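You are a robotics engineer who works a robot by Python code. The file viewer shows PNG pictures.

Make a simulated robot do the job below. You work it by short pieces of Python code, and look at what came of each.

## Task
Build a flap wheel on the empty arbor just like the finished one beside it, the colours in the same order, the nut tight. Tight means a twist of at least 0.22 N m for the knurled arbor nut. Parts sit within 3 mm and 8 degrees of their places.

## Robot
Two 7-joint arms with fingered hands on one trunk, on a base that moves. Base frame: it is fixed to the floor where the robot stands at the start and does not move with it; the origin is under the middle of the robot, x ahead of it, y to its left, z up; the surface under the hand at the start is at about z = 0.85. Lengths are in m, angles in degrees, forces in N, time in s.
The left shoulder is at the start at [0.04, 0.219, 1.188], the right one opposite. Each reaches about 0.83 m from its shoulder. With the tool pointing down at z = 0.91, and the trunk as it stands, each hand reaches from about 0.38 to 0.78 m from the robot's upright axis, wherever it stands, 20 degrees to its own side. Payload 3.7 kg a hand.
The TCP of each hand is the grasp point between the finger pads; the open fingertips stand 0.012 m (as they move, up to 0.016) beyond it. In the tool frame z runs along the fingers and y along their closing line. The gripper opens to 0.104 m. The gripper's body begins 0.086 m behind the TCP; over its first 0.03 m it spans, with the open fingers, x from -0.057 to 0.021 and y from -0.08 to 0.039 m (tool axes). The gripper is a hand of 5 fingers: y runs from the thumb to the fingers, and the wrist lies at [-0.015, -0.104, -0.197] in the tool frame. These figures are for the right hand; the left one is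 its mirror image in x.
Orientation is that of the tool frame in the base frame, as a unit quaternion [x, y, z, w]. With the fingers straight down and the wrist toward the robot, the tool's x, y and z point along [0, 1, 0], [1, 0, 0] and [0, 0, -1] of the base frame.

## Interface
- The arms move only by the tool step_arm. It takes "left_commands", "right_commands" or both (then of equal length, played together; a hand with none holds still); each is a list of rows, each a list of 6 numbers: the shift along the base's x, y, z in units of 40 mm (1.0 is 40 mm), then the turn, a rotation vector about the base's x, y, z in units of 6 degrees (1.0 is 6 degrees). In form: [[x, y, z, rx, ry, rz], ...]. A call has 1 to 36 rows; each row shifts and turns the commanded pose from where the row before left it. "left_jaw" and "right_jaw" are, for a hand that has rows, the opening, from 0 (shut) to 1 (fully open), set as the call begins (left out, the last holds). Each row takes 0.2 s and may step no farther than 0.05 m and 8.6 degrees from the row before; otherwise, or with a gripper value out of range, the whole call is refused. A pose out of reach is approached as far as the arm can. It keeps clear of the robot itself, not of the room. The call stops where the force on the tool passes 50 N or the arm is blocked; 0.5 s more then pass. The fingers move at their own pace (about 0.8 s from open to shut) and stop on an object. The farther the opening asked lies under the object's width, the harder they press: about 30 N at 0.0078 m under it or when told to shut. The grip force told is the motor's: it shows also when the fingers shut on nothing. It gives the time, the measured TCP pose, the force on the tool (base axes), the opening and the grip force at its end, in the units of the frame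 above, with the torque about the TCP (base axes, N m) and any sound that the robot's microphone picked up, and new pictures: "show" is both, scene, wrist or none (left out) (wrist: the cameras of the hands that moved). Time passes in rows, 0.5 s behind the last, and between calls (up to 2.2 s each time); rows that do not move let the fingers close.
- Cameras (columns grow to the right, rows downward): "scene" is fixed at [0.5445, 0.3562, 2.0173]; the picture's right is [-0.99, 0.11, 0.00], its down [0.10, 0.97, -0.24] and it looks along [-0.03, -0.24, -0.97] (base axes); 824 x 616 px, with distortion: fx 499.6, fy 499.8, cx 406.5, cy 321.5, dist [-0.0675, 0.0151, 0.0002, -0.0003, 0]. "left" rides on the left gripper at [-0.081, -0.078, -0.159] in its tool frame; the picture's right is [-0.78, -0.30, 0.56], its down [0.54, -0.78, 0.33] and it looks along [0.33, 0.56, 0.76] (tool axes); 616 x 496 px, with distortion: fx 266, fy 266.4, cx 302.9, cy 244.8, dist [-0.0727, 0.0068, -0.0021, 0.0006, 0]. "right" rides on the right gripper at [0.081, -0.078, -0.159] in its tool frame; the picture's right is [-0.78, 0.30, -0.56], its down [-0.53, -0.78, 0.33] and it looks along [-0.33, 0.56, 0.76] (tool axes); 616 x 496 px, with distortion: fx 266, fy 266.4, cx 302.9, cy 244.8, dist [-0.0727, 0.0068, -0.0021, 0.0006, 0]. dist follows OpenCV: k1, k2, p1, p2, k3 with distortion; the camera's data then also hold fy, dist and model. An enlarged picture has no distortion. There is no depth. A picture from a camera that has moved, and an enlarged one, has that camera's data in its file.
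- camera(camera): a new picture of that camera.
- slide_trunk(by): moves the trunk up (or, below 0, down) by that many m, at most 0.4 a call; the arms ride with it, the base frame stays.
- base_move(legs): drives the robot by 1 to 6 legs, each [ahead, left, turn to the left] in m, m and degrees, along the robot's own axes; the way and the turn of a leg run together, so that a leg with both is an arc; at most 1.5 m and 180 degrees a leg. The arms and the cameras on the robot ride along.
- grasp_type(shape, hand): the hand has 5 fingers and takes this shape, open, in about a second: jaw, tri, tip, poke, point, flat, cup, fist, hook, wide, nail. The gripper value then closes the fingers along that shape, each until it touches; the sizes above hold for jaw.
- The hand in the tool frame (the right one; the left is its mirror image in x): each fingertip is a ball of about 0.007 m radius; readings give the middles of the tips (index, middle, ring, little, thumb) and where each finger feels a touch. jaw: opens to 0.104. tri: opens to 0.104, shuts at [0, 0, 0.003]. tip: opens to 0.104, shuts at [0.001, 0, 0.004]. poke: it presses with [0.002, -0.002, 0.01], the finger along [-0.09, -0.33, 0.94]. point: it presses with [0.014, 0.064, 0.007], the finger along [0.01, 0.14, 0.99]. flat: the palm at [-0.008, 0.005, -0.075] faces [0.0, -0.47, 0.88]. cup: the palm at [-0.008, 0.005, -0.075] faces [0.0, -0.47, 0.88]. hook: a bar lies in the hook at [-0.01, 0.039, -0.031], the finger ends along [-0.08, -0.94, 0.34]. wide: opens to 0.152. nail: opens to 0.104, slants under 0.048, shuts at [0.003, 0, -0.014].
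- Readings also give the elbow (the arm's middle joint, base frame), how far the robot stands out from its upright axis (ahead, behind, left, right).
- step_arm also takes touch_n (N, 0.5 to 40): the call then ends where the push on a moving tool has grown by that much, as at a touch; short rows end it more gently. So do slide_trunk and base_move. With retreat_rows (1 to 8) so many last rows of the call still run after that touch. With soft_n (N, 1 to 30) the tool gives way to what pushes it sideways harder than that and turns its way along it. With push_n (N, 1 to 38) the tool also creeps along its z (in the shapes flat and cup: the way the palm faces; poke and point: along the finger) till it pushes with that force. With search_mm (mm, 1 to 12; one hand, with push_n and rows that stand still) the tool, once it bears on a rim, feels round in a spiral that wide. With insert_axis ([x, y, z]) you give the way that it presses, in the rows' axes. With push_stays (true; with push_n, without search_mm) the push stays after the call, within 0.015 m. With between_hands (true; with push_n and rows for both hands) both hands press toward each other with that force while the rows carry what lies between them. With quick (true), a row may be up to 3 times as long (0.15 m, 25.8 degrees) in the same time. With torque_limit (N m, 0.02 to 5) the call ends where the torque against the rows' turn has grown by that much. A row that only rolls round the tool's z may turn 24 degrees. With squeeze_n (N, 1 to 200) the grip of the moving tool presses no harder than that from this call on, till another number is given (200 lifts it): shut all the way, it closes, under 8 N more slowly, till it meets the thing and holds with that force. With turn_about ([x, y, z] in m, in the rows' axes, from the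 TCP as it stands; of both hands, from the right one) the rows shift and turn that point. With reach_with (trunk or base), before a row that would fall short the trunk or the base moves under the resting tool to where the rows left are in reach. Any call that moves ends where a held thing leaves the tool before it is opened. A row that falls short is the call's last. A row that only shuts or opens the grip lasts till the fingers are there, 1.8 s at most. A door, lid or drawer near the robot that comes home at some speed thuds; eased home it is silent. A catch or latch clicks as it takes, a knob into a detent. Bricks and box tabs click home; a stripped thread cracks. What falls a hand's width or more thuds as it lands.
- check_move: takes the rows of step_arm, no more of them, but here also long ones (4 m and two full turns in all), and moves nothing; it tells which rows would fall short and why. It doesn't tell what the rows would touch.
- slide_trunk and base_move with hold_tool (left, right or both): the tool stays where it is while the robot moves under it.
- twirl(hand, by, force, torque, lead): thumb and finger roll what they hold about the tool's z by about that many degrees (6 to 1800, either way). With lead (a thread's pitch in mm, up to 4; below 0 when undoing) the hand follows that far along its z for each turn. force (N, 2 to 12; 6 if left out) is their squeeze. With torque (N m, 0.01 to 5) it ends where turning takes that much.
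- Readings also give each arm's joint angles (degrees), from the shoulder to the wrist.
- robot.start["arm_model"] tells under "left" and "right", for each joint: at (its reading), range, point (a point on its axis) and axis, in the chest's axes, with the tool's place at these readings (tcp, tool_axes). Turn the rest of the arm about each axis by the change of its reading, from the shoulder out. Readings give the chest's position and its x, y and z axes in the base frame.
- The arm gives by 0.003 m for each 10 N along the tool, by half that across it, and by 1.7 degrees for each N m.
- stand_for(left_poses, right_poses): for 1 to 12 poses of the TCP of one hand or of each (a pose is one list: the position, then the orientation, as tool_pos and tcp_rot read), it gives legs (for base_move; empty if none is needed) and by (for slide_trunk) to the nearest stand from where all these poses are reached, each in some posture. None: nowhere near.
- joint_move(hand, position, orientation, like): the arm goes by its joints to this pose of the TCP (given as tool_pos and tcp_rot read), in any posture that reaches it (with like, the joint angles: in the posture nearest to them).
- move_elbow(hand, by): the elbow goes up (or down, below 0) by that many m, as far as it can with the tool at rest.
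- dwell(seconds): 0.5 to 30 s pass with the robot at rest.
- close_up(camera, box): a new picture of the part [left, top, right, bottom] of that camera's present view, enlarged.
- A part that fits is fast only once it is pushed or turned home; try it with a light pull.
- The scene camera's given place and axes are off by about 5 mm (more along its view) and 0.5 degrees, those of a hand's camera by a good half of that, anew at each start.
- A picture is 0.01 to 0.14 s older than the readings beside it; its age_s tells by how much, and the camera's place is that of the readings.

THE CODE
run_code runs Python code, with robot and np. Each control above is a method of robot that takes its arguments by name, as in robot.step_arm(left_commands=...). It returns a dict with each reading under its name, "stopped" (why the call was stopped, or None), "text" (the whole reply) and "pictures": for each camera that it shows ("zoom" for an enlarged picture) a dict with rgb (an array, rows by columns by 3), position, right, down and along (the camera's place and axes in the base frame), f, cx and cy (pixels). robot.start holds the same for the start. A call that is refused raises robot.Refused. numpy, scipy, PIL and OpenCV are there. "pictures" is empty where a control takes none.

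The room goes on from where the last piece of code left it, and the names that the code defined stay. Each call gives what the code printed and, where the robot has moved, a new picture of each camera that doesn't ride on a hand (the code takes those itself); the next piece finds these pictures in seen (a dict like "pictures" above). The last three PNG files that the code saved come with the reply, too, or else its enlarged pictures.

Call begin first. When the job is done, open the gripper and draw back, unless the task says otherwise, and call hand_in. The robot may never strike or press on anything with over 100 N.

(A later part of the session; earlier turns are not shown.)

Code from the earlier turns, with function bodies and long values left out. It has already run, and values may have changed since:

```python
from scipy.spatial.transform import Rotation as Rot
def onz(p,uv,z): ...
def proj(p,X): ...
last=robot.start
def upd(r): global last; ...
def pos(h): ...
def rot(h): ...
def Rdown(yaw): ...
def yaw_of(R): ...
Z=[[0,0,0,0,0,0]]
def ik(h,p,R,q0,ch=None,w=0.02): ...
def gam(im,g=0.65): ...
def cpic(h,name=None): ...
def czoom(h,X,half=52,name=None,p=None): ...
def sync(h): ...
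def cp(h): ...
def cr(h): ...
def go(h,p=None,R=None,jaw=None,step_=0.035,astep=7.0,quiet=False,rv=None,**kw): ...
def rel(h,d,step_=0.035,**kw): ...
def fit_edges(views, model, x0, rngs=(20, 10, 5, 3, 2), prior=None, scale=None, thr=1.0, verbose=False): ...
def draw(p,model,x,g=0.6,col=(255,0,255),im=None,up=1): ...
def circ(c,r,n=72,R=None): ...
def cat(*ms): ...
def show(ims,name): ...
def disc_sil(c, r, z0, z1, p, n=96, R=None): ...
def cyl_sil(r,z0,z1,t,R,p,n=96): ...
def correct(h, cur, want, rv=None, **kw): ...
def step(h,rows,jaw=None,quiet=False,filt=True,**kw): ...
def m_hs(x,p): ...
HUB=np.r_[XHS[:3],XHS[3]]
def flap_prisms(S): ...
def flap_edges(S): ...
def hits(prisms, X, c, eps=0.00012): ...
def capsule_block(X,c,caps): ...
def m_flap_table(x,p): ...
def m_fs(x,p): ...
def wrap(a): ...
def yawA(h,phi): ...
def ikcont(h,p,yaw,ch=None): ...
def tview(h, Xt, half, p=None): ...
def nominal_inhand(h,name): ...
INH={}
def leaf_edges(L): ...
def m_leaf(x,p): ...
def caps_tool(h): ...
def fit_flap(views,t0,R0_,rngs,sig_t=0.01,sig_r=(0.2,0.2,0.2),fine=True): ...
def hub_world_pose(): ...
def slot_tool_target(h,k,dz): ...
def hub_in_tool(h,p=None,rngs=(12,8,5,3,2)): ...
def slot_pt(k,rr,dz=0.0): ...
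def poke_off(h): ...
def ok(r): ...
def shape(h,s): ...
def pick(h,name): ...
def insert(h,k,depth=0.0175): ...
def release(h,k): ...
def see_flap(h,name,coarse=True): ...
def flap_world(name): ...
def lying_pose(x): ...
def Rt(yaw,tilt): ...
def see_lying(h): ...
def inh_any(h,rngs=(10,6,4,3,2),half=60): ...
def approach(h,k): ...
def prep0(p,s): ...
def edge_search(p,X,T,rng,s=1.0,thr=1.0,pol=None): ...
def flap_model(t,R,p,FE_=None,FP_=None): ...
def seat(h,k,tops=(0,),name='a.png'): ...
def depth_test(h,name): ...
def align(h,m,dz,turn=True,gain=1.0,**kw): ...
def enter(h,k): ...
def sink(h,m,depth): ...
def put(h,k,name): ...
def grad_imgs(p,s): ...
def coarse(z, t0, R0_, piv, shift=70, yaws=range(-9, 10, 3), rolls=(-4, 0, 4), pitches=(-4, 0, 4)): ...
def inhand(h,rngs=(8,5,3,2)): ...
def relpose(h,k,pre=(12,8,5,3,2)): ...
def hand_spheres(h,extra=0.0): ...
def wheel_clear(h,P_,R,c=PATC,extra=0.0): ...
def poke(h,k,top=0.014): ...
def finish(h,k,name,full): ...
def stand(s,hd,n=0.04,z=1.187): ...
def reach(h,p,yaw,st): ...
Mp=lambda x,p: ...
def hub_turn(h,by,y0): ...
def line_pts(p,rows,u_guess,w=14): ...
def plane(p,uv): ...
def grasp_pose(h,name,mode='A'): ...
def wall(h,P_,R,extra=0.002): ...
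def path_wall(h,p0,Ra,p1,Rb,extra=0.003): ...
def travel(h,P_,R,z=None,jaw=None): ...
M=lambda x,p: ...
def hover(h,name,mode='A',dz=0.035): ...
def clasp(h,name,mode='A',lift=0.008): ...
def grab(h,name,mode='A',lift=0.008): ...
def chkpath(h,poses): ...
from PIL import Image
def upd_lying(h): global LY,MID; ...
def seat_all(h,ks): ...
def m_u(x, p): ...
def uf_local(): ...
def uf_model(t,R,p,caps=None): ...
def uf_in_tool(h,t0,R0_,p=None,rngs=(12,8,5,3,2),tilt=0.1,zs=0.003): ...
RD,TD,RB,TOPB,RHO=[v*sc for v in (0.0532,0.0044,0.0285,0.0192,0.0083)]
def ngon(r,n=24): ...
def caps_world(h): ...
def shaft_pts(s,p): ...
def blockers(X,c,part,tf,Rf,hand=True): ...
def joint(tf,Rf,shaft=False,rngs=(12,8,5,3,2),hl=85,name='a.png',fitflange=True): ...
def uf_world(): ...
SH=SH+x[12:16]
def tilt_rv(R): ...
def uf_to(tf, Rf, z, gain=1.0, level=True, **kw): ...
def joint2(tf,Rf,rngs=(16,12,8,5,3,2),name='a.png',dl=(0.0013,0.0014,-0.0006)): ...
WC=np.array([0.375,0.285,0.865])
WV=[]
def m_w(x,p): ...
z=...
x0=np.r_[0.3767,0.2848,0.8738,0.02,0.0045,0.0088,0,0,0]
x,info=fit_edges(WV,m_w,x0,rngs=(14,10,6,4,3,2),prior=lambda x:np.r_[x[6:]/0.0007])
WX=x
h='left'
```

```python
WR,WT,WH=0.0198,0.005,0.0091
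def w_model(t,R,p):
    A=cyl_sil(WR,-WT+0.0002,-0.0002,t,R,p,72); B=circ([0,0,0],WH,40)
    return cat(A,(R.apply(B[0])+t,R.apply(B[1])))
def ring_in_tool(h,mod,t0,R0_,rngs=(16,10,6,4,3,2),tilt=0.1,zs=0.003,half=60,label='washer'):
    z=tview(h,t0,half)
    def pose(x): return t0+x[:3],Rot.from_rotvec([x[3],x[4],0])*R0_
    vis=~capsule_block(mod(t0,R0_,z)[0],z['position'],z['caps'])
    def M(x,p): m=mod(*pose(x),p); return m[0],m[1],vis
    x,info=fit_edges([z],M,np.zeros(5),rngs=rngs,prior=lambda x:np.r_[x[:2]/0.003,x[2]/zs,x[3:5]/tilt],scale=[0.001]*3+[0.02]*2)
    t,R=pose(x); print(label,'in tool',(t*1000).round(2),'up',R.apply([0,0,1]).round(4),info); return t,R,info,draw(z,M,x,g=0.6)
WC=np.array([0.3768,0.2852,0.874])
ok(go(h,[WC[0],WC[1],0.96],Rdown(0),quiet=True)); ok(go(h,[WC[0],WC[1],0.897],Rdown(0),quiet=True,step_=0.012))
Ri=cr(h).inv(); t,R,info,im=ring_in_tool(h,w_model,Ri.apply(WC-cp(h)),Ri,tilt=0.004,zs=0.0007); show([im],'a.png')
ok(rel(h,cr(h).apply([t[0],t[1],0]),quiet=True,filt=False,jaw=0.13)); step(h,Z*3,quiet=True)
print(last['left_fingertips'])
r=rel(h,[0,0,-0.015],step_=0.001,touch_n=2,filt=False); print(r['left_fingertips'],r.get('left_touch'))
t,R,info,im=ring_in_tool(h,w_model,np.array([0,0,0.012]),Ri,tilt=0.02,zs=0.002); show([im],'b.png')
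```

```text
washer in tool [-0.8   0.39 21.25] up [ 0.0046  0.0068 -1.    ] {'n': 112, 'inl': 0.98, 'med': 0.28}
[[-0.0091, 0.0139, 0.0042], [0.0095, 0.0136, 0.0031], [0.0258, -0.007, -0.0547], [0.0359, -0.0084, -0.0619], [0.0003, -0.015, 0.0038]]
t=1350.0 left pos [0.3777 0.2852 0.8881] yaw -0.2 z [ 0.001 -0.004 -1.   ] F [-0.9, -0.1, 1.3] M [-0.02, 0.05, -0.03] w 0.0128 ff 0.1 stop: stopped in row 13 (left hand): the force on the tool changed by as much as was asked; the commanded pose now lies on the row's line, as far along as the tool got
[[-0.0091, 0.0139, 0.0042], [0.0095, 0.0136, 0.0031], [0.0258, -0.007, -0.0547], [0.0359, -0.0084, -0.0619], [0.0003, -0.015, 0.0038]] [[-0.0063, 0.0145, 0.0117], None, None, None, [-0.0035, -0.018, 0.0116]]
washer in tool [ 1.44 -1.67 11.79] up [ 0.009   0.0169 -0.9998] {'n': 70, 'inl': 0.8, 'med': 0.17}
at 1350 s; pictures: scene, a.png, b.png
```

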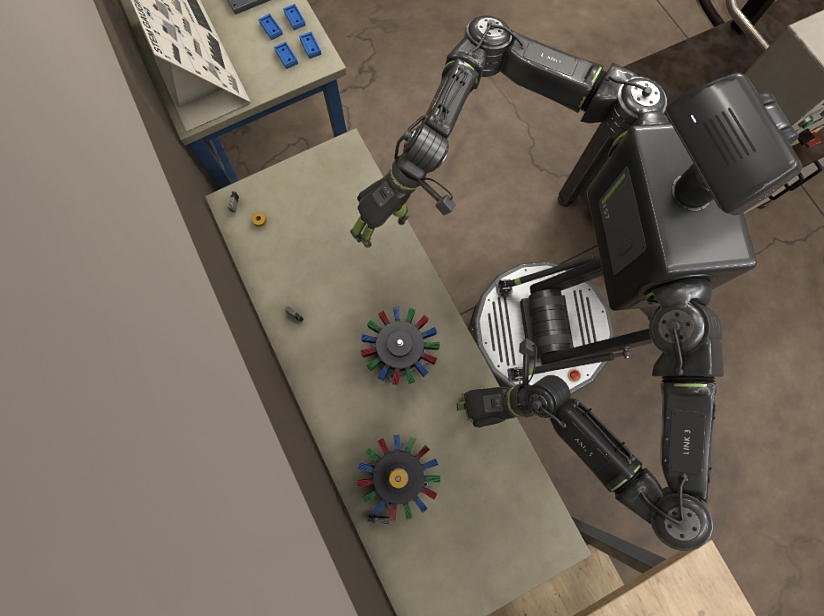

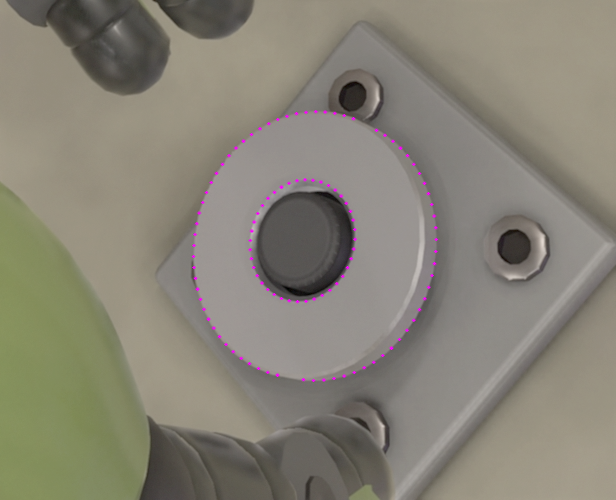

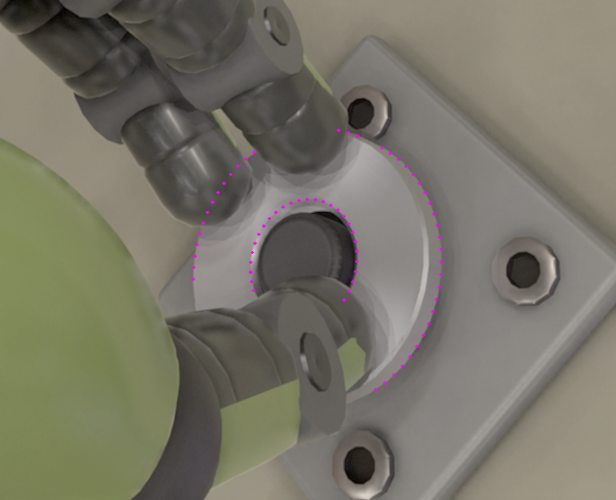

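```python
ok(rel(h,[0,0,0.003]+cr(h).apply([t[0],t[1],0])*0.8,quiet=True,filt=False)); step(h,Z*4,jaw=0.50,quiet=True)
t=np.array([0,0,0.0145])
for it in range(5):
    t,R,info,im=ring_in_tool(h,w_model,t,Ri,tilt=0.006,zs=0.0015)
    e=t-[0,0.0003,0.0010]
    if np.abs(e).max()<0.0007: break
    g=1.0 if it==0 else 0.7
    ok(rel(h,cr(h).apply(e*g),quiet=True,filt=False,step_=0.003,touch_n=3)); t=t-e*g
show([im],'a.png'); print(last['left_fingertips'],pos(h))
```

```text
washer in tool [ 0.52 -0.35 14.9 ] up [ 0.0055  0.0101 -0.9999] {'n': 112, 'inl': 0.98, 'med': 0.25}
washer in tool [-0.94 -0.15  1.47] up [ 0.0031  0.0115 -0.9999] {'n': 112, 'inl': 0.96, 'med': 0.29}
washer in tool [0.16 1.27 0.15] up [ 0.0014  0.013  -0.9999] {'n': 112, 'inl': 0.96, 'med': 0.34}
washer in tool [0.08 1.21 0.06] up [ 0.0024  0.0135 -0.9999] {'n': 112, 'inl': 0.94, 'med': 0.27}
washer in tool [-0.71 -0.18  1.21] up [ 0.0018  0.0131 -0.9999] {'n': 112, 'inl': 0.96, 'med': 0.29}
[[-0.0086, 0.0331, 0.004], [0.0088, 0.0327, 0.0041], [0.0258, -0.007, -0.0547], [0.0359, -0.0084, -0.0619], [0.0008, -0.0336, 0.0033]] [0.3766 0.285  0.8764]
at 1356 s; pictures: scene, a.png
```

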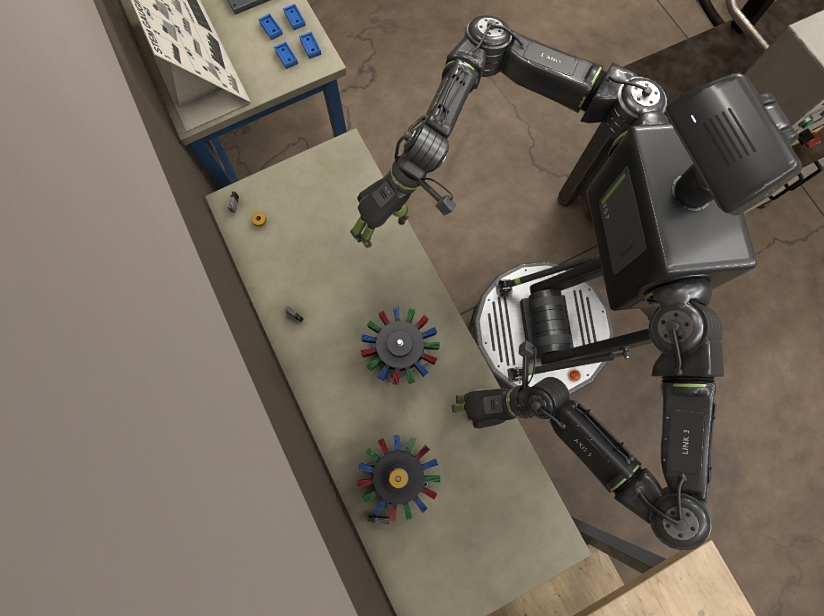

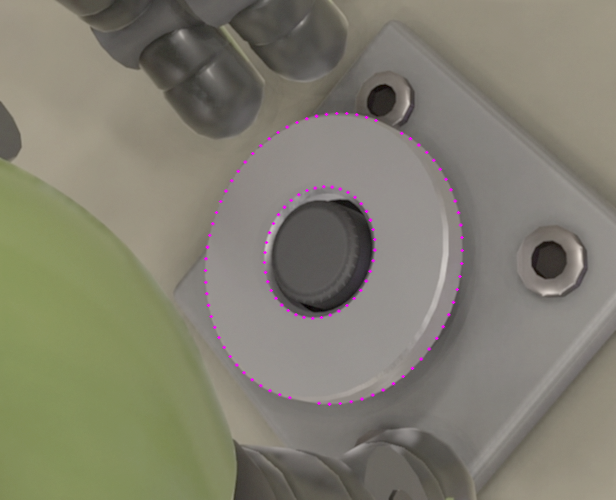

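```python
t,R,info,im=ring_in_tool(h,w_model,t,Ri,tilt=0.006,zs=0.0015)
assert abs(t[2]-0.001)<0.0011 and np.abs(t[:2]).max()<0.0016
r=step(h,Z*10,jaw=0.0,squeeze_n=7); print(r['left_fingertips'],r.get('left_touch'))
t,R,info,im0=ring_in_tool(h,w_model,t,Ri,tilt=0.05,zs=0.0015)
r=rel(h,[0,0,0.003],step_=0.001,filt=False,touch_n=3); print(r.get('left_touch'))
t,R,info,im=ring_in_tool(h,w_model,t,R,tilt=0.05,zs=0.0015)
for i in range(2):
    r=upd(robot.dwell(seconds=3)); print(r['left_force'],r.get('left_touch')); t,R,info,im=ring_in_tool(h,w_model,t,R,tilt=0.05,zs=0.0015)
show([im0,im],'a.png')
```

```text
washer in tool [ 0.26 -0.13  1.22] up [ 0.002   0.013  -0.9999] {'n': 112, 'inl': 0.96, 'med': 0.29}
t=1358.2 left pos [0.3765 0.285  0.8762] yaw -0.2 z [ 0.001 -0.004 -1.   ] F [0.6, 0.8, 0.1] M [0.01, -0.01, 0.0] w 0.0342 ff 7.1 stop: None
[[-0.0087, 0.0232, 0.0039], [0.0081, 0.0233, 0.0044], [0.0251, -0.0053, -0.0646], [0.036, -0.0058, -0.0705], [0.0003, -0.0253, 0.004]] [[-0.007, 0.0184, 0.0043], [0.0084, 0.0177, 0.0038], None, None, [-0.0003, -0.0199, 0.0028]]
washer in tool [ 0.65 -0.34  0.86] up [ 0.0129  0.018  -0.9998] {'n': 92, 'inl': 0.92, 'med': 0.37}
t=1359.2 left pos [0.3761 0.2855 0.8798] yaw -0.2 z [ 0.001 -0.004 -1.   ] F [-0.1, -0.6, -1.0] M [0.0, 0.0, -0.01] w 0.0342 ff 7.2 stop: None
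[[-0.0071, 0.0181, 0.0048], [0.0075, 0.0183, 0.004], None, None, [0.0006, -0.0202, 0.0024]]
washer in tool [ 0.73 -0.21  1.19] up [ 0.0144  0.0157 -0.9998] {'n': 91, 'inl': 0.82, 'med': 0.25}
[0.1, 0.3, -0.8] [[-0.0072, 0.0181, 0.0041], [0.0076, 0.0181, 0.0042], None, None, [0.0, -0.0203, 0.003]]
washer in tool [ 0.78 -0.17  1.29] up [ 0.0132  0.0154 -0.9998] {'n': 91, 'inl': 0.8, 'med': 0.24}
[0.8, -0.1, -0.8] [[-0.007, 0.0177, 0.0046], [0.0085, 0.0184, 0.0038], None, None, [0.0002, -0.0202, 0.0028]]
washer in tool [ 0.74 -0.21  1.19] up [ 0.0153  0.0145 -0.9998] {'n': 91, 'inl': 0.8, 'med': 0.27}
at 1365 s; pictures: scene, a.png
```

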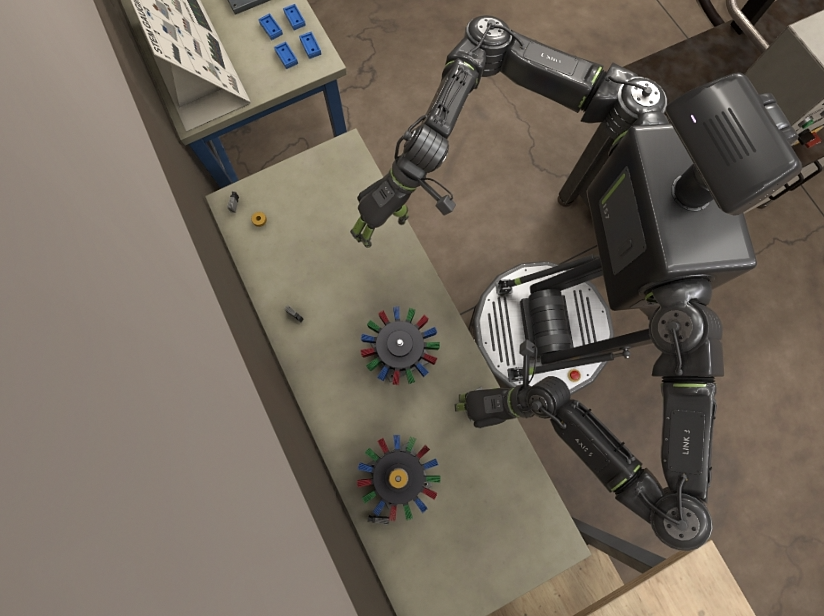

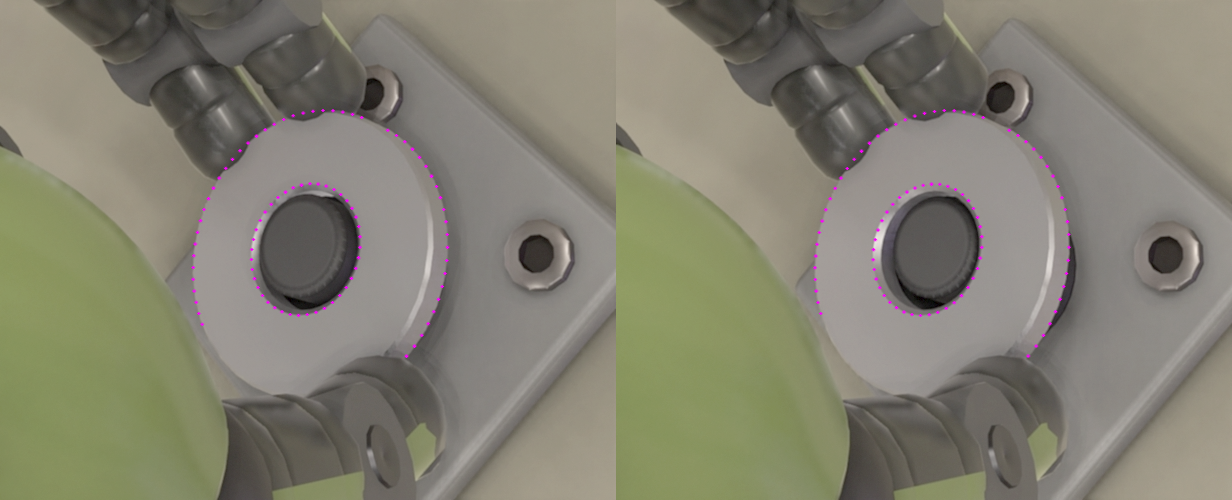

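```python
WHND=(t,R)
path=[([0.60,-0.03,1.08],Rdown(60)),([0.61,0.0,1.07],Rt(105,-20)),([0.63,0.02,1.05],Rt(105,-60)),([0.63,0.02,1.015],Rt(105,-60))]
txt=chkpath('right',path); print(txt); assert txt.startswith('every')
step('right',Z*4,jaw=0.0,squeeze_n=5,quiet=True)
for P_,R_ in path: ok(go('right',P_,R_,quiet=True))
h='left'
ok(rel(h,[0,0,0.01],step_=0.002,touch_n=3,quiet=True,filt=False))
ok(go(h,[0.39,0.275,1.0],None,step_=0.015,quiet=True))
t,R,info,im=ring_in_tool(h,w_model,*WHND,tilt=0.05,zs=0.0015); assert t[2]<0.002
ok(go(h,[SH[0]+0.005,SH[1]+0.03,0.992],Rdown(-45),step_=0.015,astep=5))
t,R,info,im=ring_in_tool(h,w_model,t,R,tilt=0.05,zs=0.0015); WHND=(t,R)
zl=czoom('left',np.array([SH[0],SH[1]+0.01,0.97]),70); zr=czoom('right',np.array([SH[0],SH[1],0.97]),55)
show([gam(zl['rgb'],0.6),gam(zr['rgb'],0.6)],'a.png')
```

```text
every row is in reach
right fingertips at the last pose, as now bent (base frame): [[0.618, 0.061, 1.004], [0.626, 0.063, 1.019], [0.598, 0.005, 1.063], [0.598, 0.004, 1.077], [0.643, -0.02, 1.012]]
washer in tool [ 1.31 -0.33  1.81] up [ 0.0321 -0.0126 -0.9994] {'n': 88, 'inl': 0.88, 'med': 0.28}
t=1381.4 left pos [0.5458 0.177  0.9911] yaw -45.1 z [ 0.004 -0.005 -1.   ] F [-0.1, -0.2, 0.0] M [0.05, 0.02, 0.0] w 0.0314 ff 7.2 stop: None
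washer in tool [ 0.72 -0.83  0.66] up [ 0.0323  0.001  -0.9995] {'n': 89, 'inl': 0.8, 'med': 0.3}
at 1381 s; pictures: scene, a.png
```

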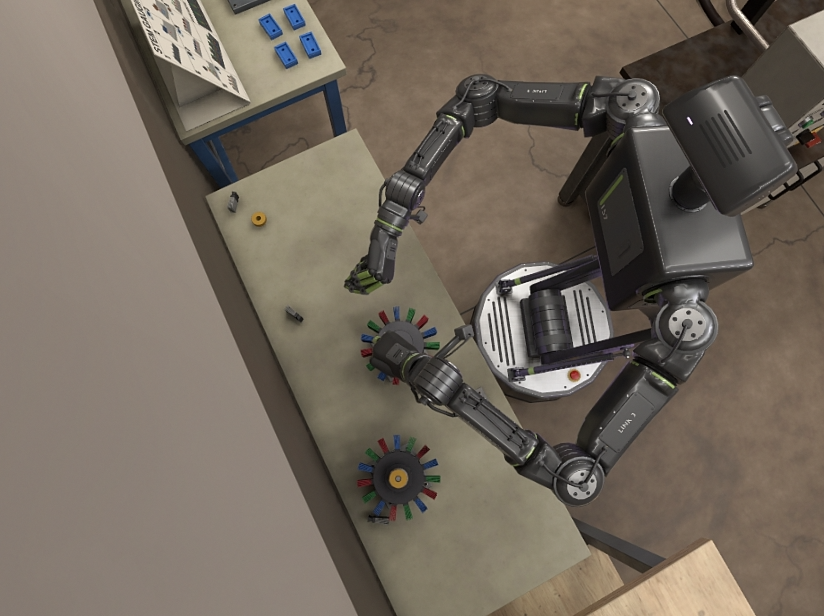

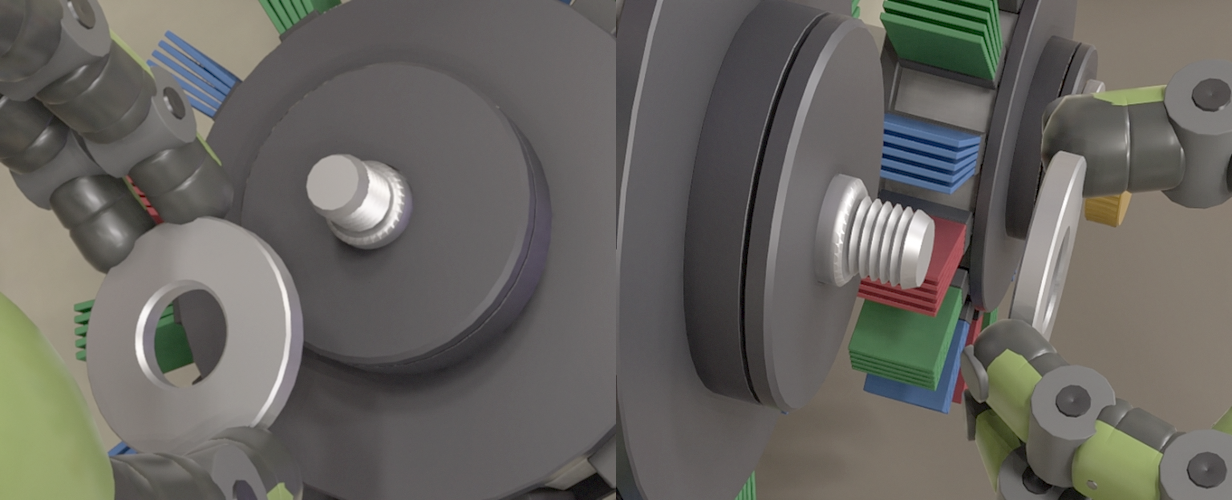

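```python
FTOP=0.9366+TOPB
DC={'left':np.zeros(3),'right':np.zeros(3)}
def joint3(h,mod,prisms,tw,Rw,rngs=(20,14,8,5,3,2),name='a.png',halves=(70,55),usetop=True,extra=None,tiltp=0.1):
    o='left' if h=='right' else 'right'; mid=(tw+[SH[0],SH[1],0.955])/2
    V=[czoom(h,mid,halves[0]),czoom(o,mid,halves[1])]
    for i,v in enumerate(V): v['vi']=i
    def pose(x): return tw+x[6:9],Rot.from_rotvec([x[9],x[10],0])*Rw
    fc=np.array([SH[0]+0.0001,SH[1]-0.0003,0.9366])
    def parts(x,p):
        d=x[3*p['vi']:3*p['vi']+3]; q=dict(position=p['position']+d)
        out={'top':circ(SH[:3],SH[3],48),'boss':circ(fc+[0,0,TOPB-0.0004],RB-0.0004,72),'foot':circ(fc+[0,0,TD],RB,72),'part':mod(*pose(x),q)}
        return out,d
    x0=np.zeros(11)
    for v in V:
        ob,_=parts(x0,v); vis=[]; c=v['position']
        for k,(X,T) in ob.items():
            b=capsule_block(X,c,caps_world(h))
            if k!='part': b|=hits(prisms,Rw.inv().apply(X-tw),Rw.inv().apply(c-tw)) if not(k=='top' and usetop=='force') else False
            if k=='top' and not usetop: b[:]=True
            if k=='foot': b|=((X-fc)[:,:2]*(c-X)[:,:2]).sum(1)<0.0005
            if k!='top': b|=hits([(ngon(0.0066),0,SH[2]-HUB[2])],X-[SH[0],SH[1],HUB[2]],c-[SH[0],SH[1],HUB[2]])
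            if k!='part' and extra is not None: b|=hits(extra,X-fc,c-fc)
            u=proj(v,X); b|=(u[:,0]<3)|(u[:,0]>612)|(u[:,1]<3)|(u[:,1]>v['rgb'].shape[0]-4)
            vis.append(~b)
        v['vis']=np.concatenate(vis)
    def M(x,p):
        ob,d=parts(x,p); X,T=cat(*ob.values()); return X-d,T,p['vis']
    dc=np.r_[DC[h],DC[o]]
    pr=lambda x:np.r_[(x[:6]-dc)/0.001,x[6:9]/0.004,x[9:11]/tiltp]
    x0[:6]=dc
    x,info=fit_edges(V,M,x0,rngs=rngs,prior=pr,scale=[0.001]*9+[0.02]*2)
    t,R=pose(x)
    if info['inl']>0.7: DC[h]=0.5*DC[h]+0.5*x[:3]; DC[o]=0.5*DC[o]+0.5*x[3:6]
    print('cams',(x[:6]*1000).round(1),'top z %.4f'%t[2],'off',((t-SH[:3])[:2]*1000).round(2),'up',R.apply([0,0,1]).round(4),info)
    show([draw(v,M,x,g=0.6) for v in V],name); return t,R,info
WP=[(ngon(WR+0.0005),-WT-0.0005,0.0005)]
def held_world(h,tR): return pos(h)+rot(h).apply(tR[0])+DC[h],rot(h)*tR[1]
DC['left']=np.array([0.001,0.001,-0.0005]); DC['right']=np.array([0.001,0.001,-0.0005])
tw,Rw,info=joint3('left',w_model,WP,*held_world('left',WHND))
```

```text
cams [ 2.7  1.7 -1.9  1.2  2.8  0.7] top z 0.9906 off [ 6.35 34.19] up [0.0491 0.1481 0.9877] {'n': 449, 'inl': 0.63, 'med': 0.19}
at 1381 s; pictures: a.png
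```

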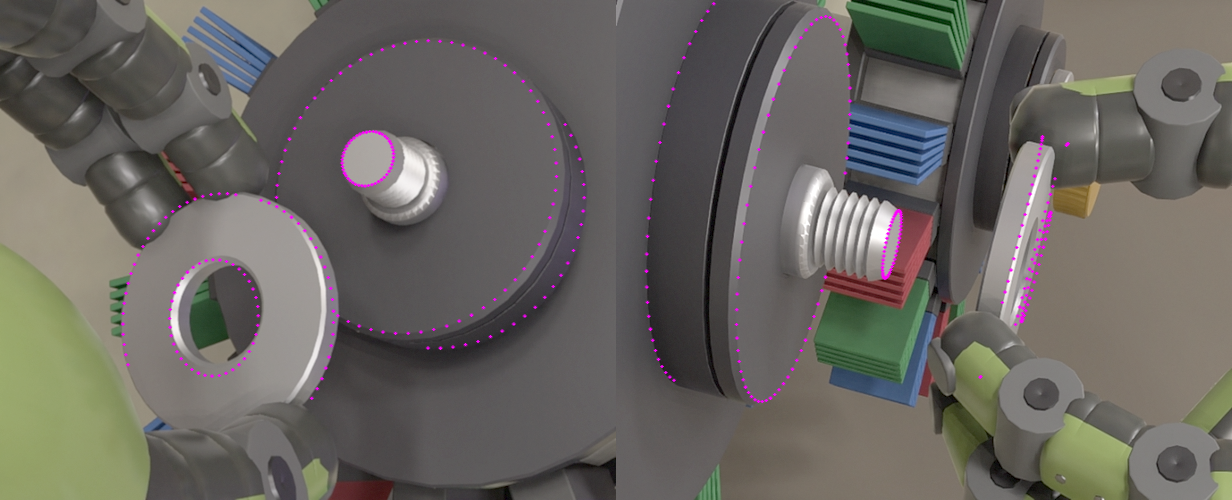

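```python
DC['left']=np.array([0.0027,0.0017,-0.0019]); DC['right']=np.array([0.0012,0.0028,0.0007])
tw,Rw,info=joint3('left',w_model,WP,*held_world('left',WHND),rngs=(10,7,5,3,2),tiltp=0.03)
```

```text
cams [ 2.8  1.7 -2.   1.3  2.9  0.7] top z 0.9881 off [ 7.95 33.08] up [0.0286 0.0168 0.9994] {'n': 444, 'inl': 0.75, 'med': 0.21}
at 1381 s; pictures: a.png
```

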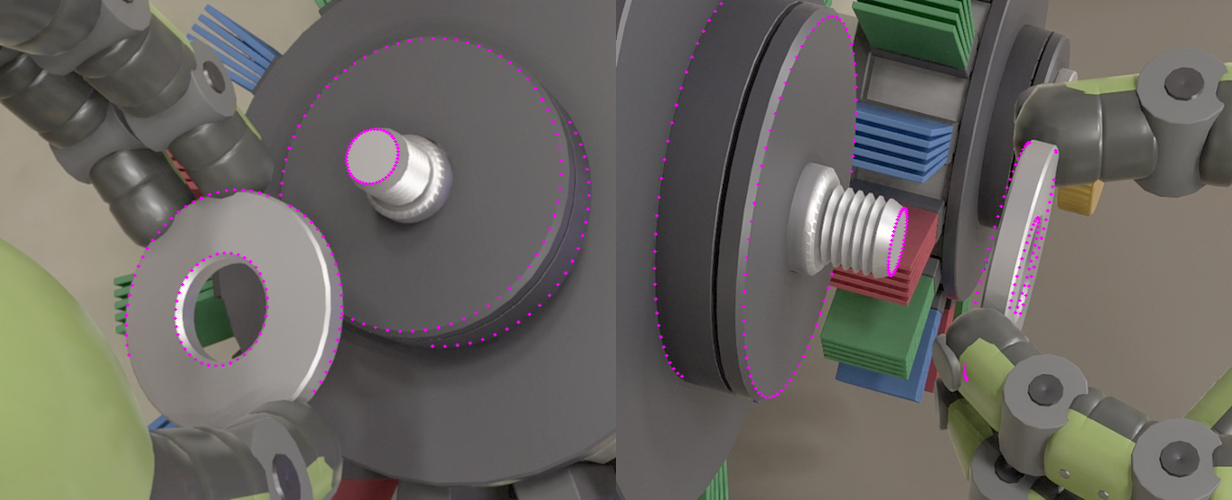

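```python
def ring_to(h,tw,Rw,z,gain=1.0,level=True,**kw):
    rv=tilt_rv(Rw)*(1 if level else 0); want=np.array([*(tw[:2]+gain*(SH[:2]-tw[:2])),z])
    r=correct(h,tw,want,rv,filt=False,**kw); return r,want,Rot.from_rotvec(rv)*Rw
def wsee(usetop=True):
    global WHND
    t,R,info,im=ring_in_tool('left',w_model,*WHND,tilt=0.02,zs=0.001,rngs=(6,4,3,2)); 
    if info['inl']>0.7: WHND=(t,R)
    return joint3('left',w_model,WP,*held_world('left',WHND),rngs=(14,10,7,5,3,2),tiltp=0.03,usetop=usetop)
r,tw,Rw=ring_to('left',tw,Rw,0.981,step_=0.008,touch_n=3); ok(r)
tw,Rw,info=wsee()
```

```text
t=1383.4 left pos [0.5364 0.1422 0.984 ] yaw -45.0 z [ 0.027  0.018 -0.999] F [0.0, -0.1, -0.4] M [-0.01, 0.0, 0.0] w 0.0327 ff 7.1 stop: None
washer in tool [ 0.58 -0.18  0.69] up [-0.0094  0.0205 -0.9997] {'n': 90, 'inl': 0.79, 'med': 0.27}
cams [ 3.3  3.1 -0.8  1.2  2.7  0.8] top z 0.9820 off [-1.18 -1.03] up [-0.025  -0.0457  0.9986] {'n': 351, 'inl': 0.77, 'med': 0.23}
at 1383 s; pictures: scene, a.png
```

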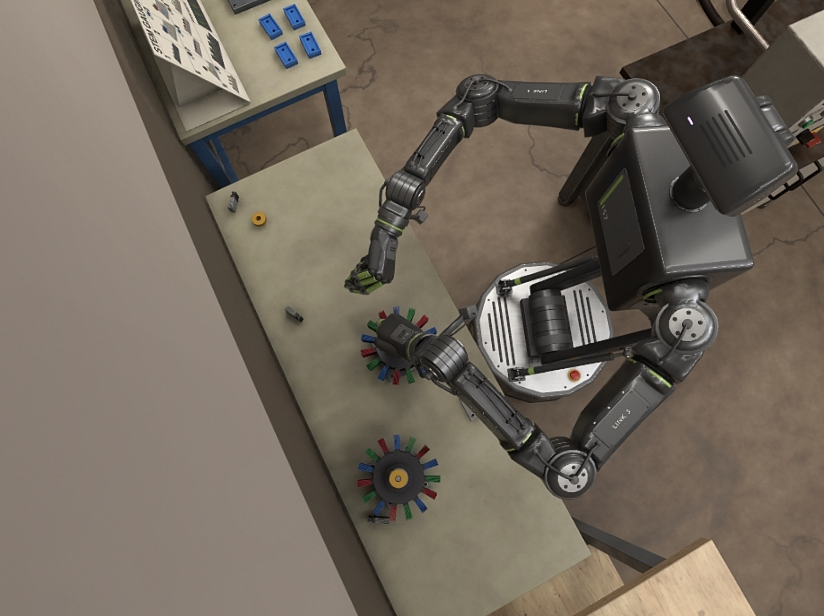

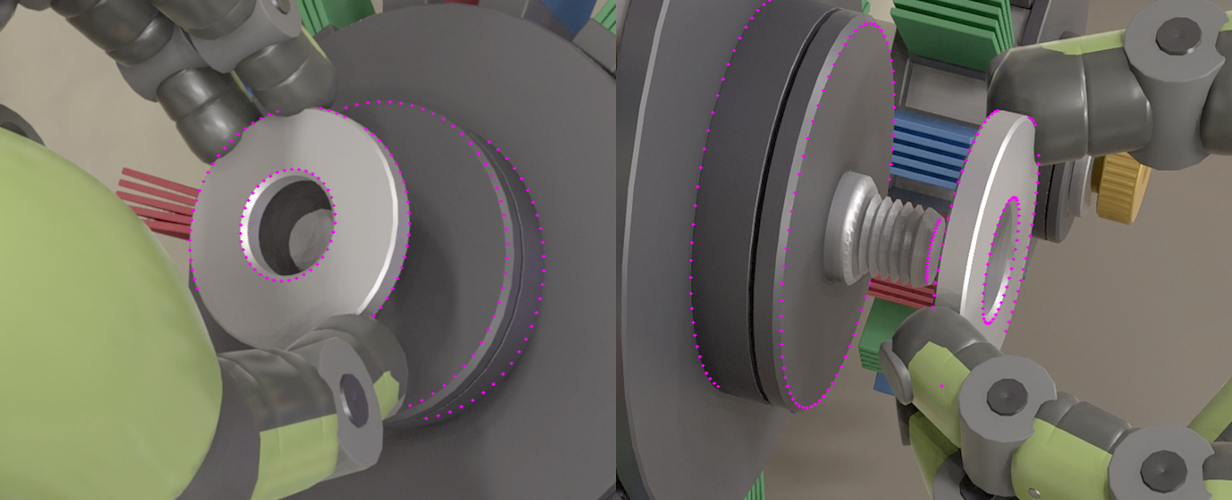

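```python
Rw_=Rot.from_rotvec(0.25*tilt_rv(Rw))*Rw
r,tw,Rw=ring_to('left',tw,Rw_,0.9785,gain=0.8,step_=0.003,touch_n=2.5); ok(r)
tw,Rw,info=wsee()
if np.linalg.norm(tw[:2]-SH[:2])<0.0016:
    r,tw,Rw=ring_to('left',tw,Rw,0.969,gain=0.6,level=False,step_=0.002,touch_n=2.5)
    tw,Rw,info=wsee('force')
```

```text
t=1384.2 left pos [0.5369 0.1445 0.9805] yaw -45.0 z [ 0.014 -0.014 -1.   ] F [-0.5, -1.1, 0.1] M [-0.03, -0.03, 0.02] w 0.0327 ff 6.7 stop: None
washer in tool [ 0.64 -0.06  0.94] up [-0.0235  0.0325 -0.9992] {'n': 90, 'inl': 0.86, 'med': 0.26}
cams [ 3.8  2.3 -0.2  1.2  3.1  0.7] top z 0.9795 off [1.38 0.8 ] up [-0.0047 -0.0192  0.9998] {'n': 328, 'inl': 0.69, 'med': 0.2}
t=1385.8 left pos [0.5366 0.1424 0.9699] yaw -45.0 z [ 0.014 -0.014 -1.   ] F [0.4, -0.3, -0.5] M [0.02, 0.02, -0.03] w 0.0327 ff 6.7 stop: None
washer in tool [ 0.59 -0.12  0.79] up [-0.0229  0.0311 -0.9993] {'n': 88, 'inl': 0.81, 'med': 0.29}
cams [ 3.   2.4 -1.   1.2  3.1  0.7] top z 0.9690 off [ 0.47 -0.07] up [-0.0053 -0.0303  0.9995] {'n': 387, 'inl': 0.6, 'med': 0.24}
at 1386 s; pictures: scene, a.png
```

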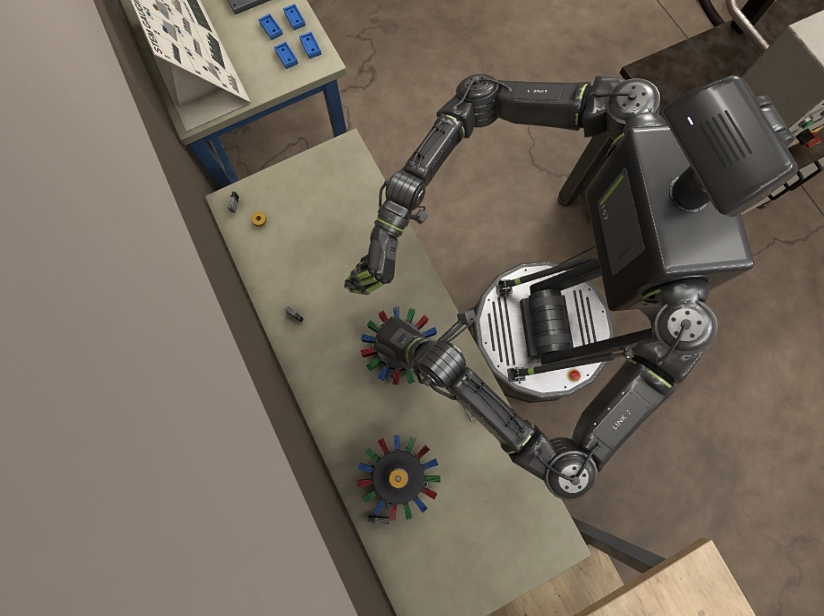

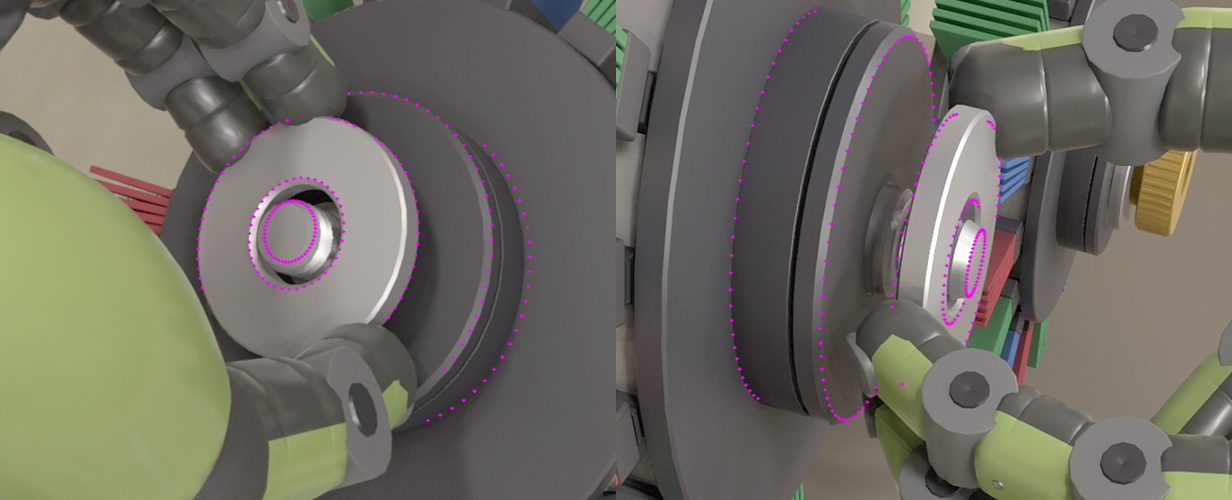

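```python
h='left'
r=rel(h,[-0.0003,0,-0.004],step_=0.001,touch_n=2.0,filt=False); print(r.get('left_touch'))
tw,Rw,info=wsee('force')
r=step(h,Z*5,jaw=0.46); print(r['text'][-300:] if 'sound' in r['text'] else '')
ok(rel(h,[0,0,0.03],step_=0.006,touch_n=3,quiet=True))
tw,Rw,info=joint3('left',w_model,WP,np.array([SH[0],SH[1],FTOP+WT]),Rot.identity(),rngs=(14,10,7,5,3,2),tiltp=0.05,usetop='force')
```

```text
t=1387.6 left pos [0.5364 0.1433 0.9684] yaw -45.0 z [ 0.012 -0.012 -1.   ] F [-0.3, -0.7, 1.0] M [0.04, 0.03, 0.0] w 0.0336 ff 7.0 stop: stopped in row 5 (left hand): the force on the tool changed by as much as was asked; the commanded pose now lies on the row's line, as far along as the tool got
[[-0.006, 0.0171, 0.0029], [0.0068, 0.0184, 0.0041], None, None, [0.0009, -0.0199, 0.0035]]
washer in tool [ 0.73 -0.03  1.02] up [-0.023   0.0287 -0.9993] {'n': 89, 'inl': 0.69, 'med': 0.25}
cams [ 2.4  0.8 -1.4  1.2  3.1  0.7] top z 0.9659 off [-1.11 -0.45] up [-0.0032 -0.0114  0.9999] {'n': 373, 'inl': 0.76, 'med': 0.21}
t=1389.3 left pos [0.5365 0.1432 0.9682] yaw -45.0 z [ 0.014 -0.014 -1.   ] F [0.5, -0.2, -0.1] M [0.02, 0.02, 0.02] w 0.0483 ff 0.0 stop: None

cams [ 0.9  1.6 -1.4  1.1  3.   0.8] top z 0.9601 off [0.22 0.22] up [0.0106 0.0128 0.9999] {'n': 451, 'inl': 0.84, 'med': 0.27}
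at 1391 s; pictures: scene, a.png
```

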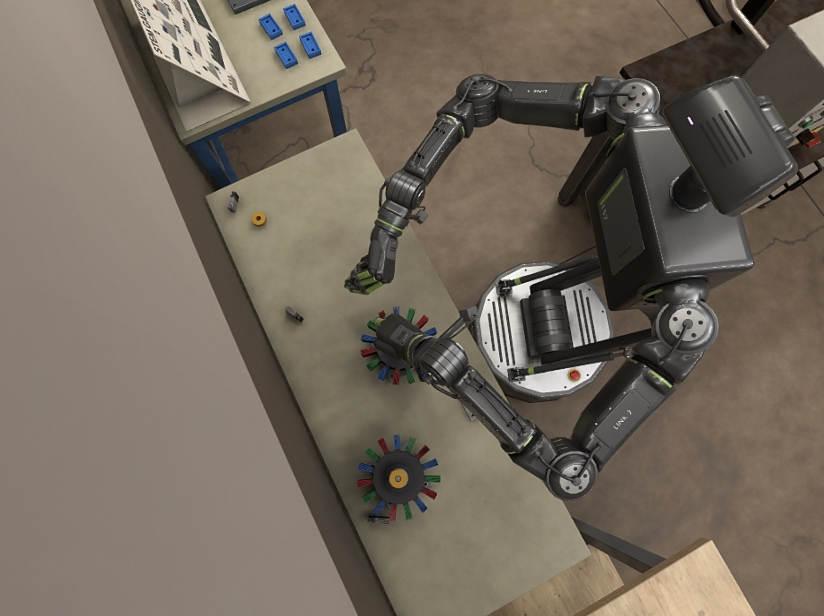

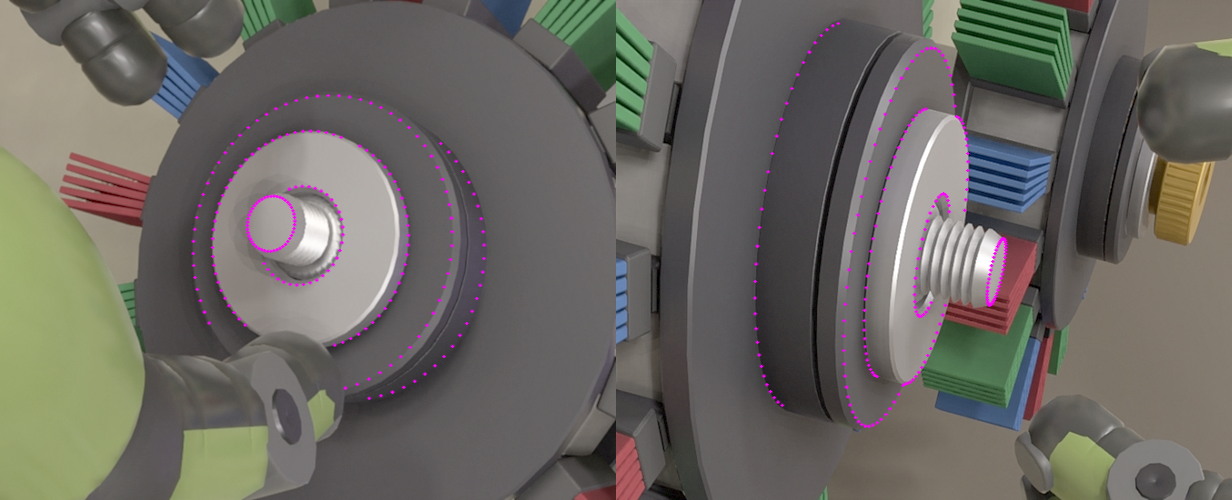

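```python
ok(go('left',[*cp('left')[:2],1.06],Rdown(-45),quiet=True)); ok(go('left',[0.40,0.33,1.10],Rdown(-10),quiet=True))
ok(go('right',[0.62,0.0,1.07],Rt(105,-30),quiet=True)); ok(go('right',[0.56,-0.12,1.10],Rdown(40),quiet=True))
NUT=np.array([0.866,-0.233,0.862])
def ikpath(h,ch,poses,q=None):
    q=np.array(last[h+'_joint angles'],float) if q is None else q; out=[]
    for P_,R_ in poses:
        q,e,m=ik(h,np.array(P_),R_,q,ch); out.append(round(m) if e<0.1 else -1)
    return out
for s,hd in [(-0.12,47.7),(-0.12,30),(-0.16,30),(-0.16,21),(-0.2,21),(-0.2,30)]:
    ch,_=stand(s,hd,0.04,1.181)
    print(s,hd,ch[0][:2].round(3),'nut',ikpath('right',ch,[(NUT+[-0.1,0,0.1],Rdown(20)),(NUT,Rdown(0)),(NUT,Rdown(20))]),
      'arb',ikpath('right',ch,[([SH[0],SH[1],0.98],Rdown(y)) for y in (40,80,120,160,80,20,-20,-60)]),
      'left',ikpath('left',ch,[([0.5,0.33,1.1],Rdown(-30)),([0.55,0.3,1.05],Rt(-75,30)),([0.555,0.30,1.015],Rt(-75,60)),([0.617,0.28,1.015],Rt(-100,60))]))
```

```text
-0.12 47.7 [ 0.08  -0.098] nut [39, 64, 64] arb [26, 31, 46, 27, 31, 26, 19, 9] left [29, 25, 38, -1]
-0.12 30 [ 0.08  -0.098] nut [51, 57, 52] arb [39, 49, 42, 20, 49, 32, 20, 8] left [39, 43, 50, 37]
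-0.16 30 [ 0.094 -0.135] nut [47, 56, 58] arb [39, 46, 40, 19, 46, 31, 18, 3] left [37, 41, 53, 32]
-0.16 21 [ 0.094 -0.135] nut [51, 48, 44] arb [28, 33, 25, -1, 33, 22, 7, -1] left [37, 42, 45, 37]
-0.2 21 [ 0.109 -0.173] nut [49, 51, 49] arb [21, 26, 18, -1, 26, 15, -1, -1] left [35, 40, 49, 33]
-0.2 30 [ 0.109 -0.173] nut [45, 53, 61] arb [33, 39, 33, 10, 39, 26, 11, -1] left [34, 38, 57, 27]
at 1399 s; pictures: scene
```

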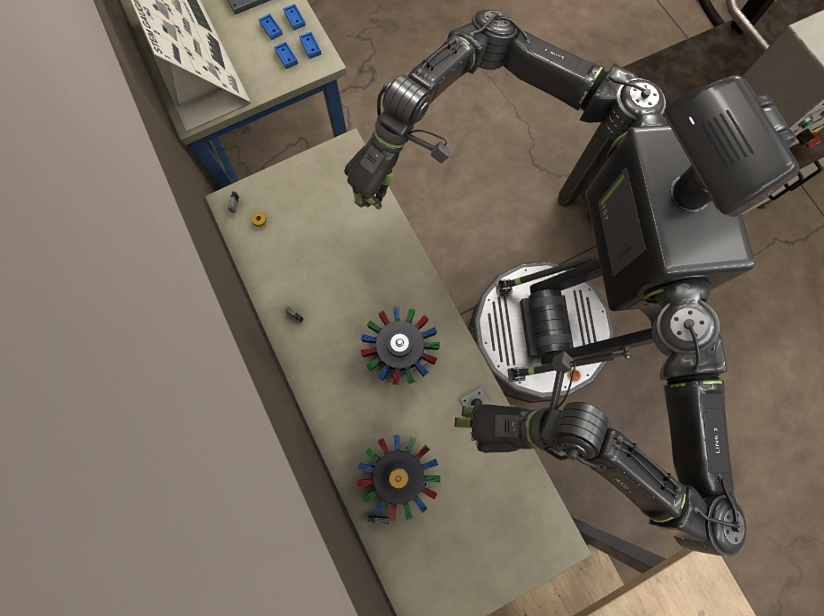

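```python
r=upd(robot.base_move(legs=[[0.078,-0.10,0],[0,0,29.5]])); print(r['stopped'], r['robot x, y, heading'])
sync('left'); sync('right'); print(pos('left'),yaw_of(rot('left')),pos('right'),yaw_of(rot('right')))
h='right'; INH[h]=None; step(h,Z*4,jaw=0.5,quiet=True)
travel(h,[0.80,-0.27,1.05],Rdown(20),z=1.05)
ok(go(h,[0.83,-0.29,0.94],Rdown(20),quiet=True,step_=0.02))
NV=[czoom(h,NUT,45,'a.png')]; p=cpic(h); Image.fromarray(p['rgb']).save('b.png')
```

```text
None [0.0809, -0.0981, 28.1]
[0.2658 0.38   1.0985] 18.551730384662182 [0.6255 0.0603 1.1002] 68.68285020901396
at 1408 s; pictures: scene, a.png, b.png
```

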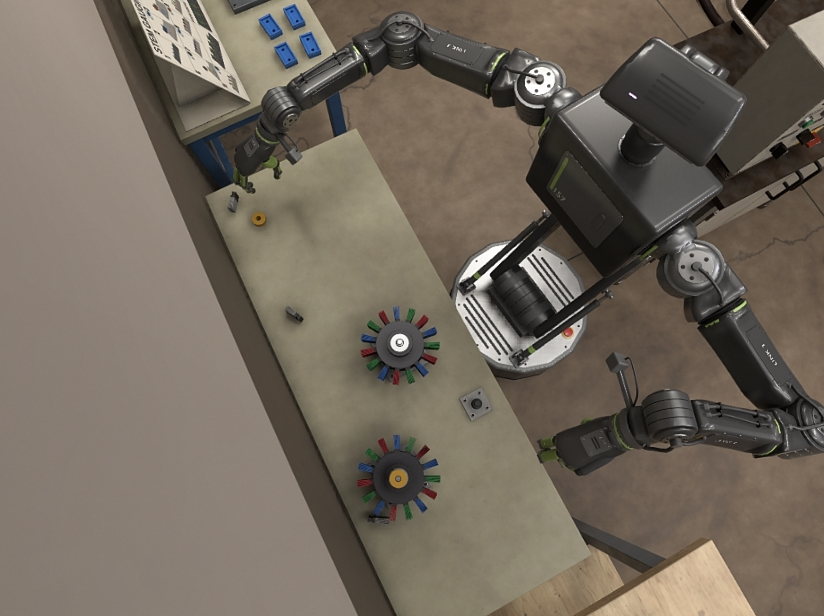

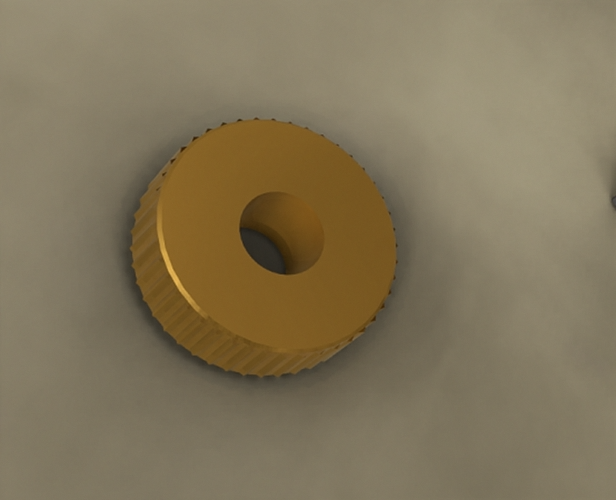

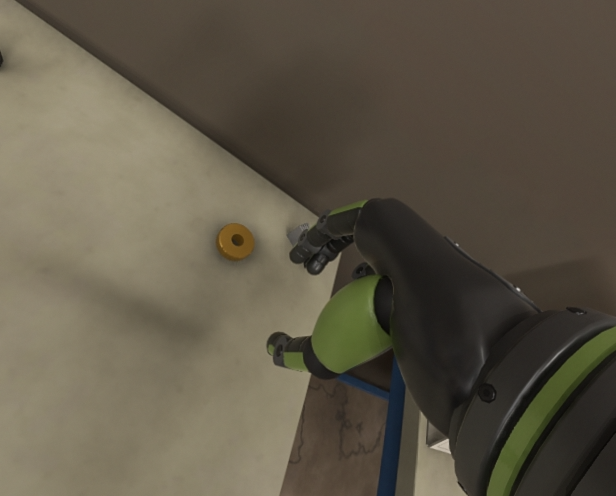

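```python
ok(go(h,[0.80,-0.29,0.94],Rt(30,-30),quiet=True,step_=0.02))
ok(go(h,[0.80,-0.29,0.915],Rt(30,-52),quiet=True,step_=0.01,touch_n=5)); print(cpic(h)['position'])
NV.append(czoom(h,NUT,45,'a.png'))
for zz in (0.864,0.866,0.868): print(onz(NV[0],(282,233),zz))
```

```text
[ 0.6468 -0.1767  0.9479]
[ 0.8626 -0.2285  0.864 ]
[ 0.8614 -0.2286  0.866 ]
[ 0.8603 -0.2287  0.868 ]
at 1412 s; pictures: scene, a.png
```

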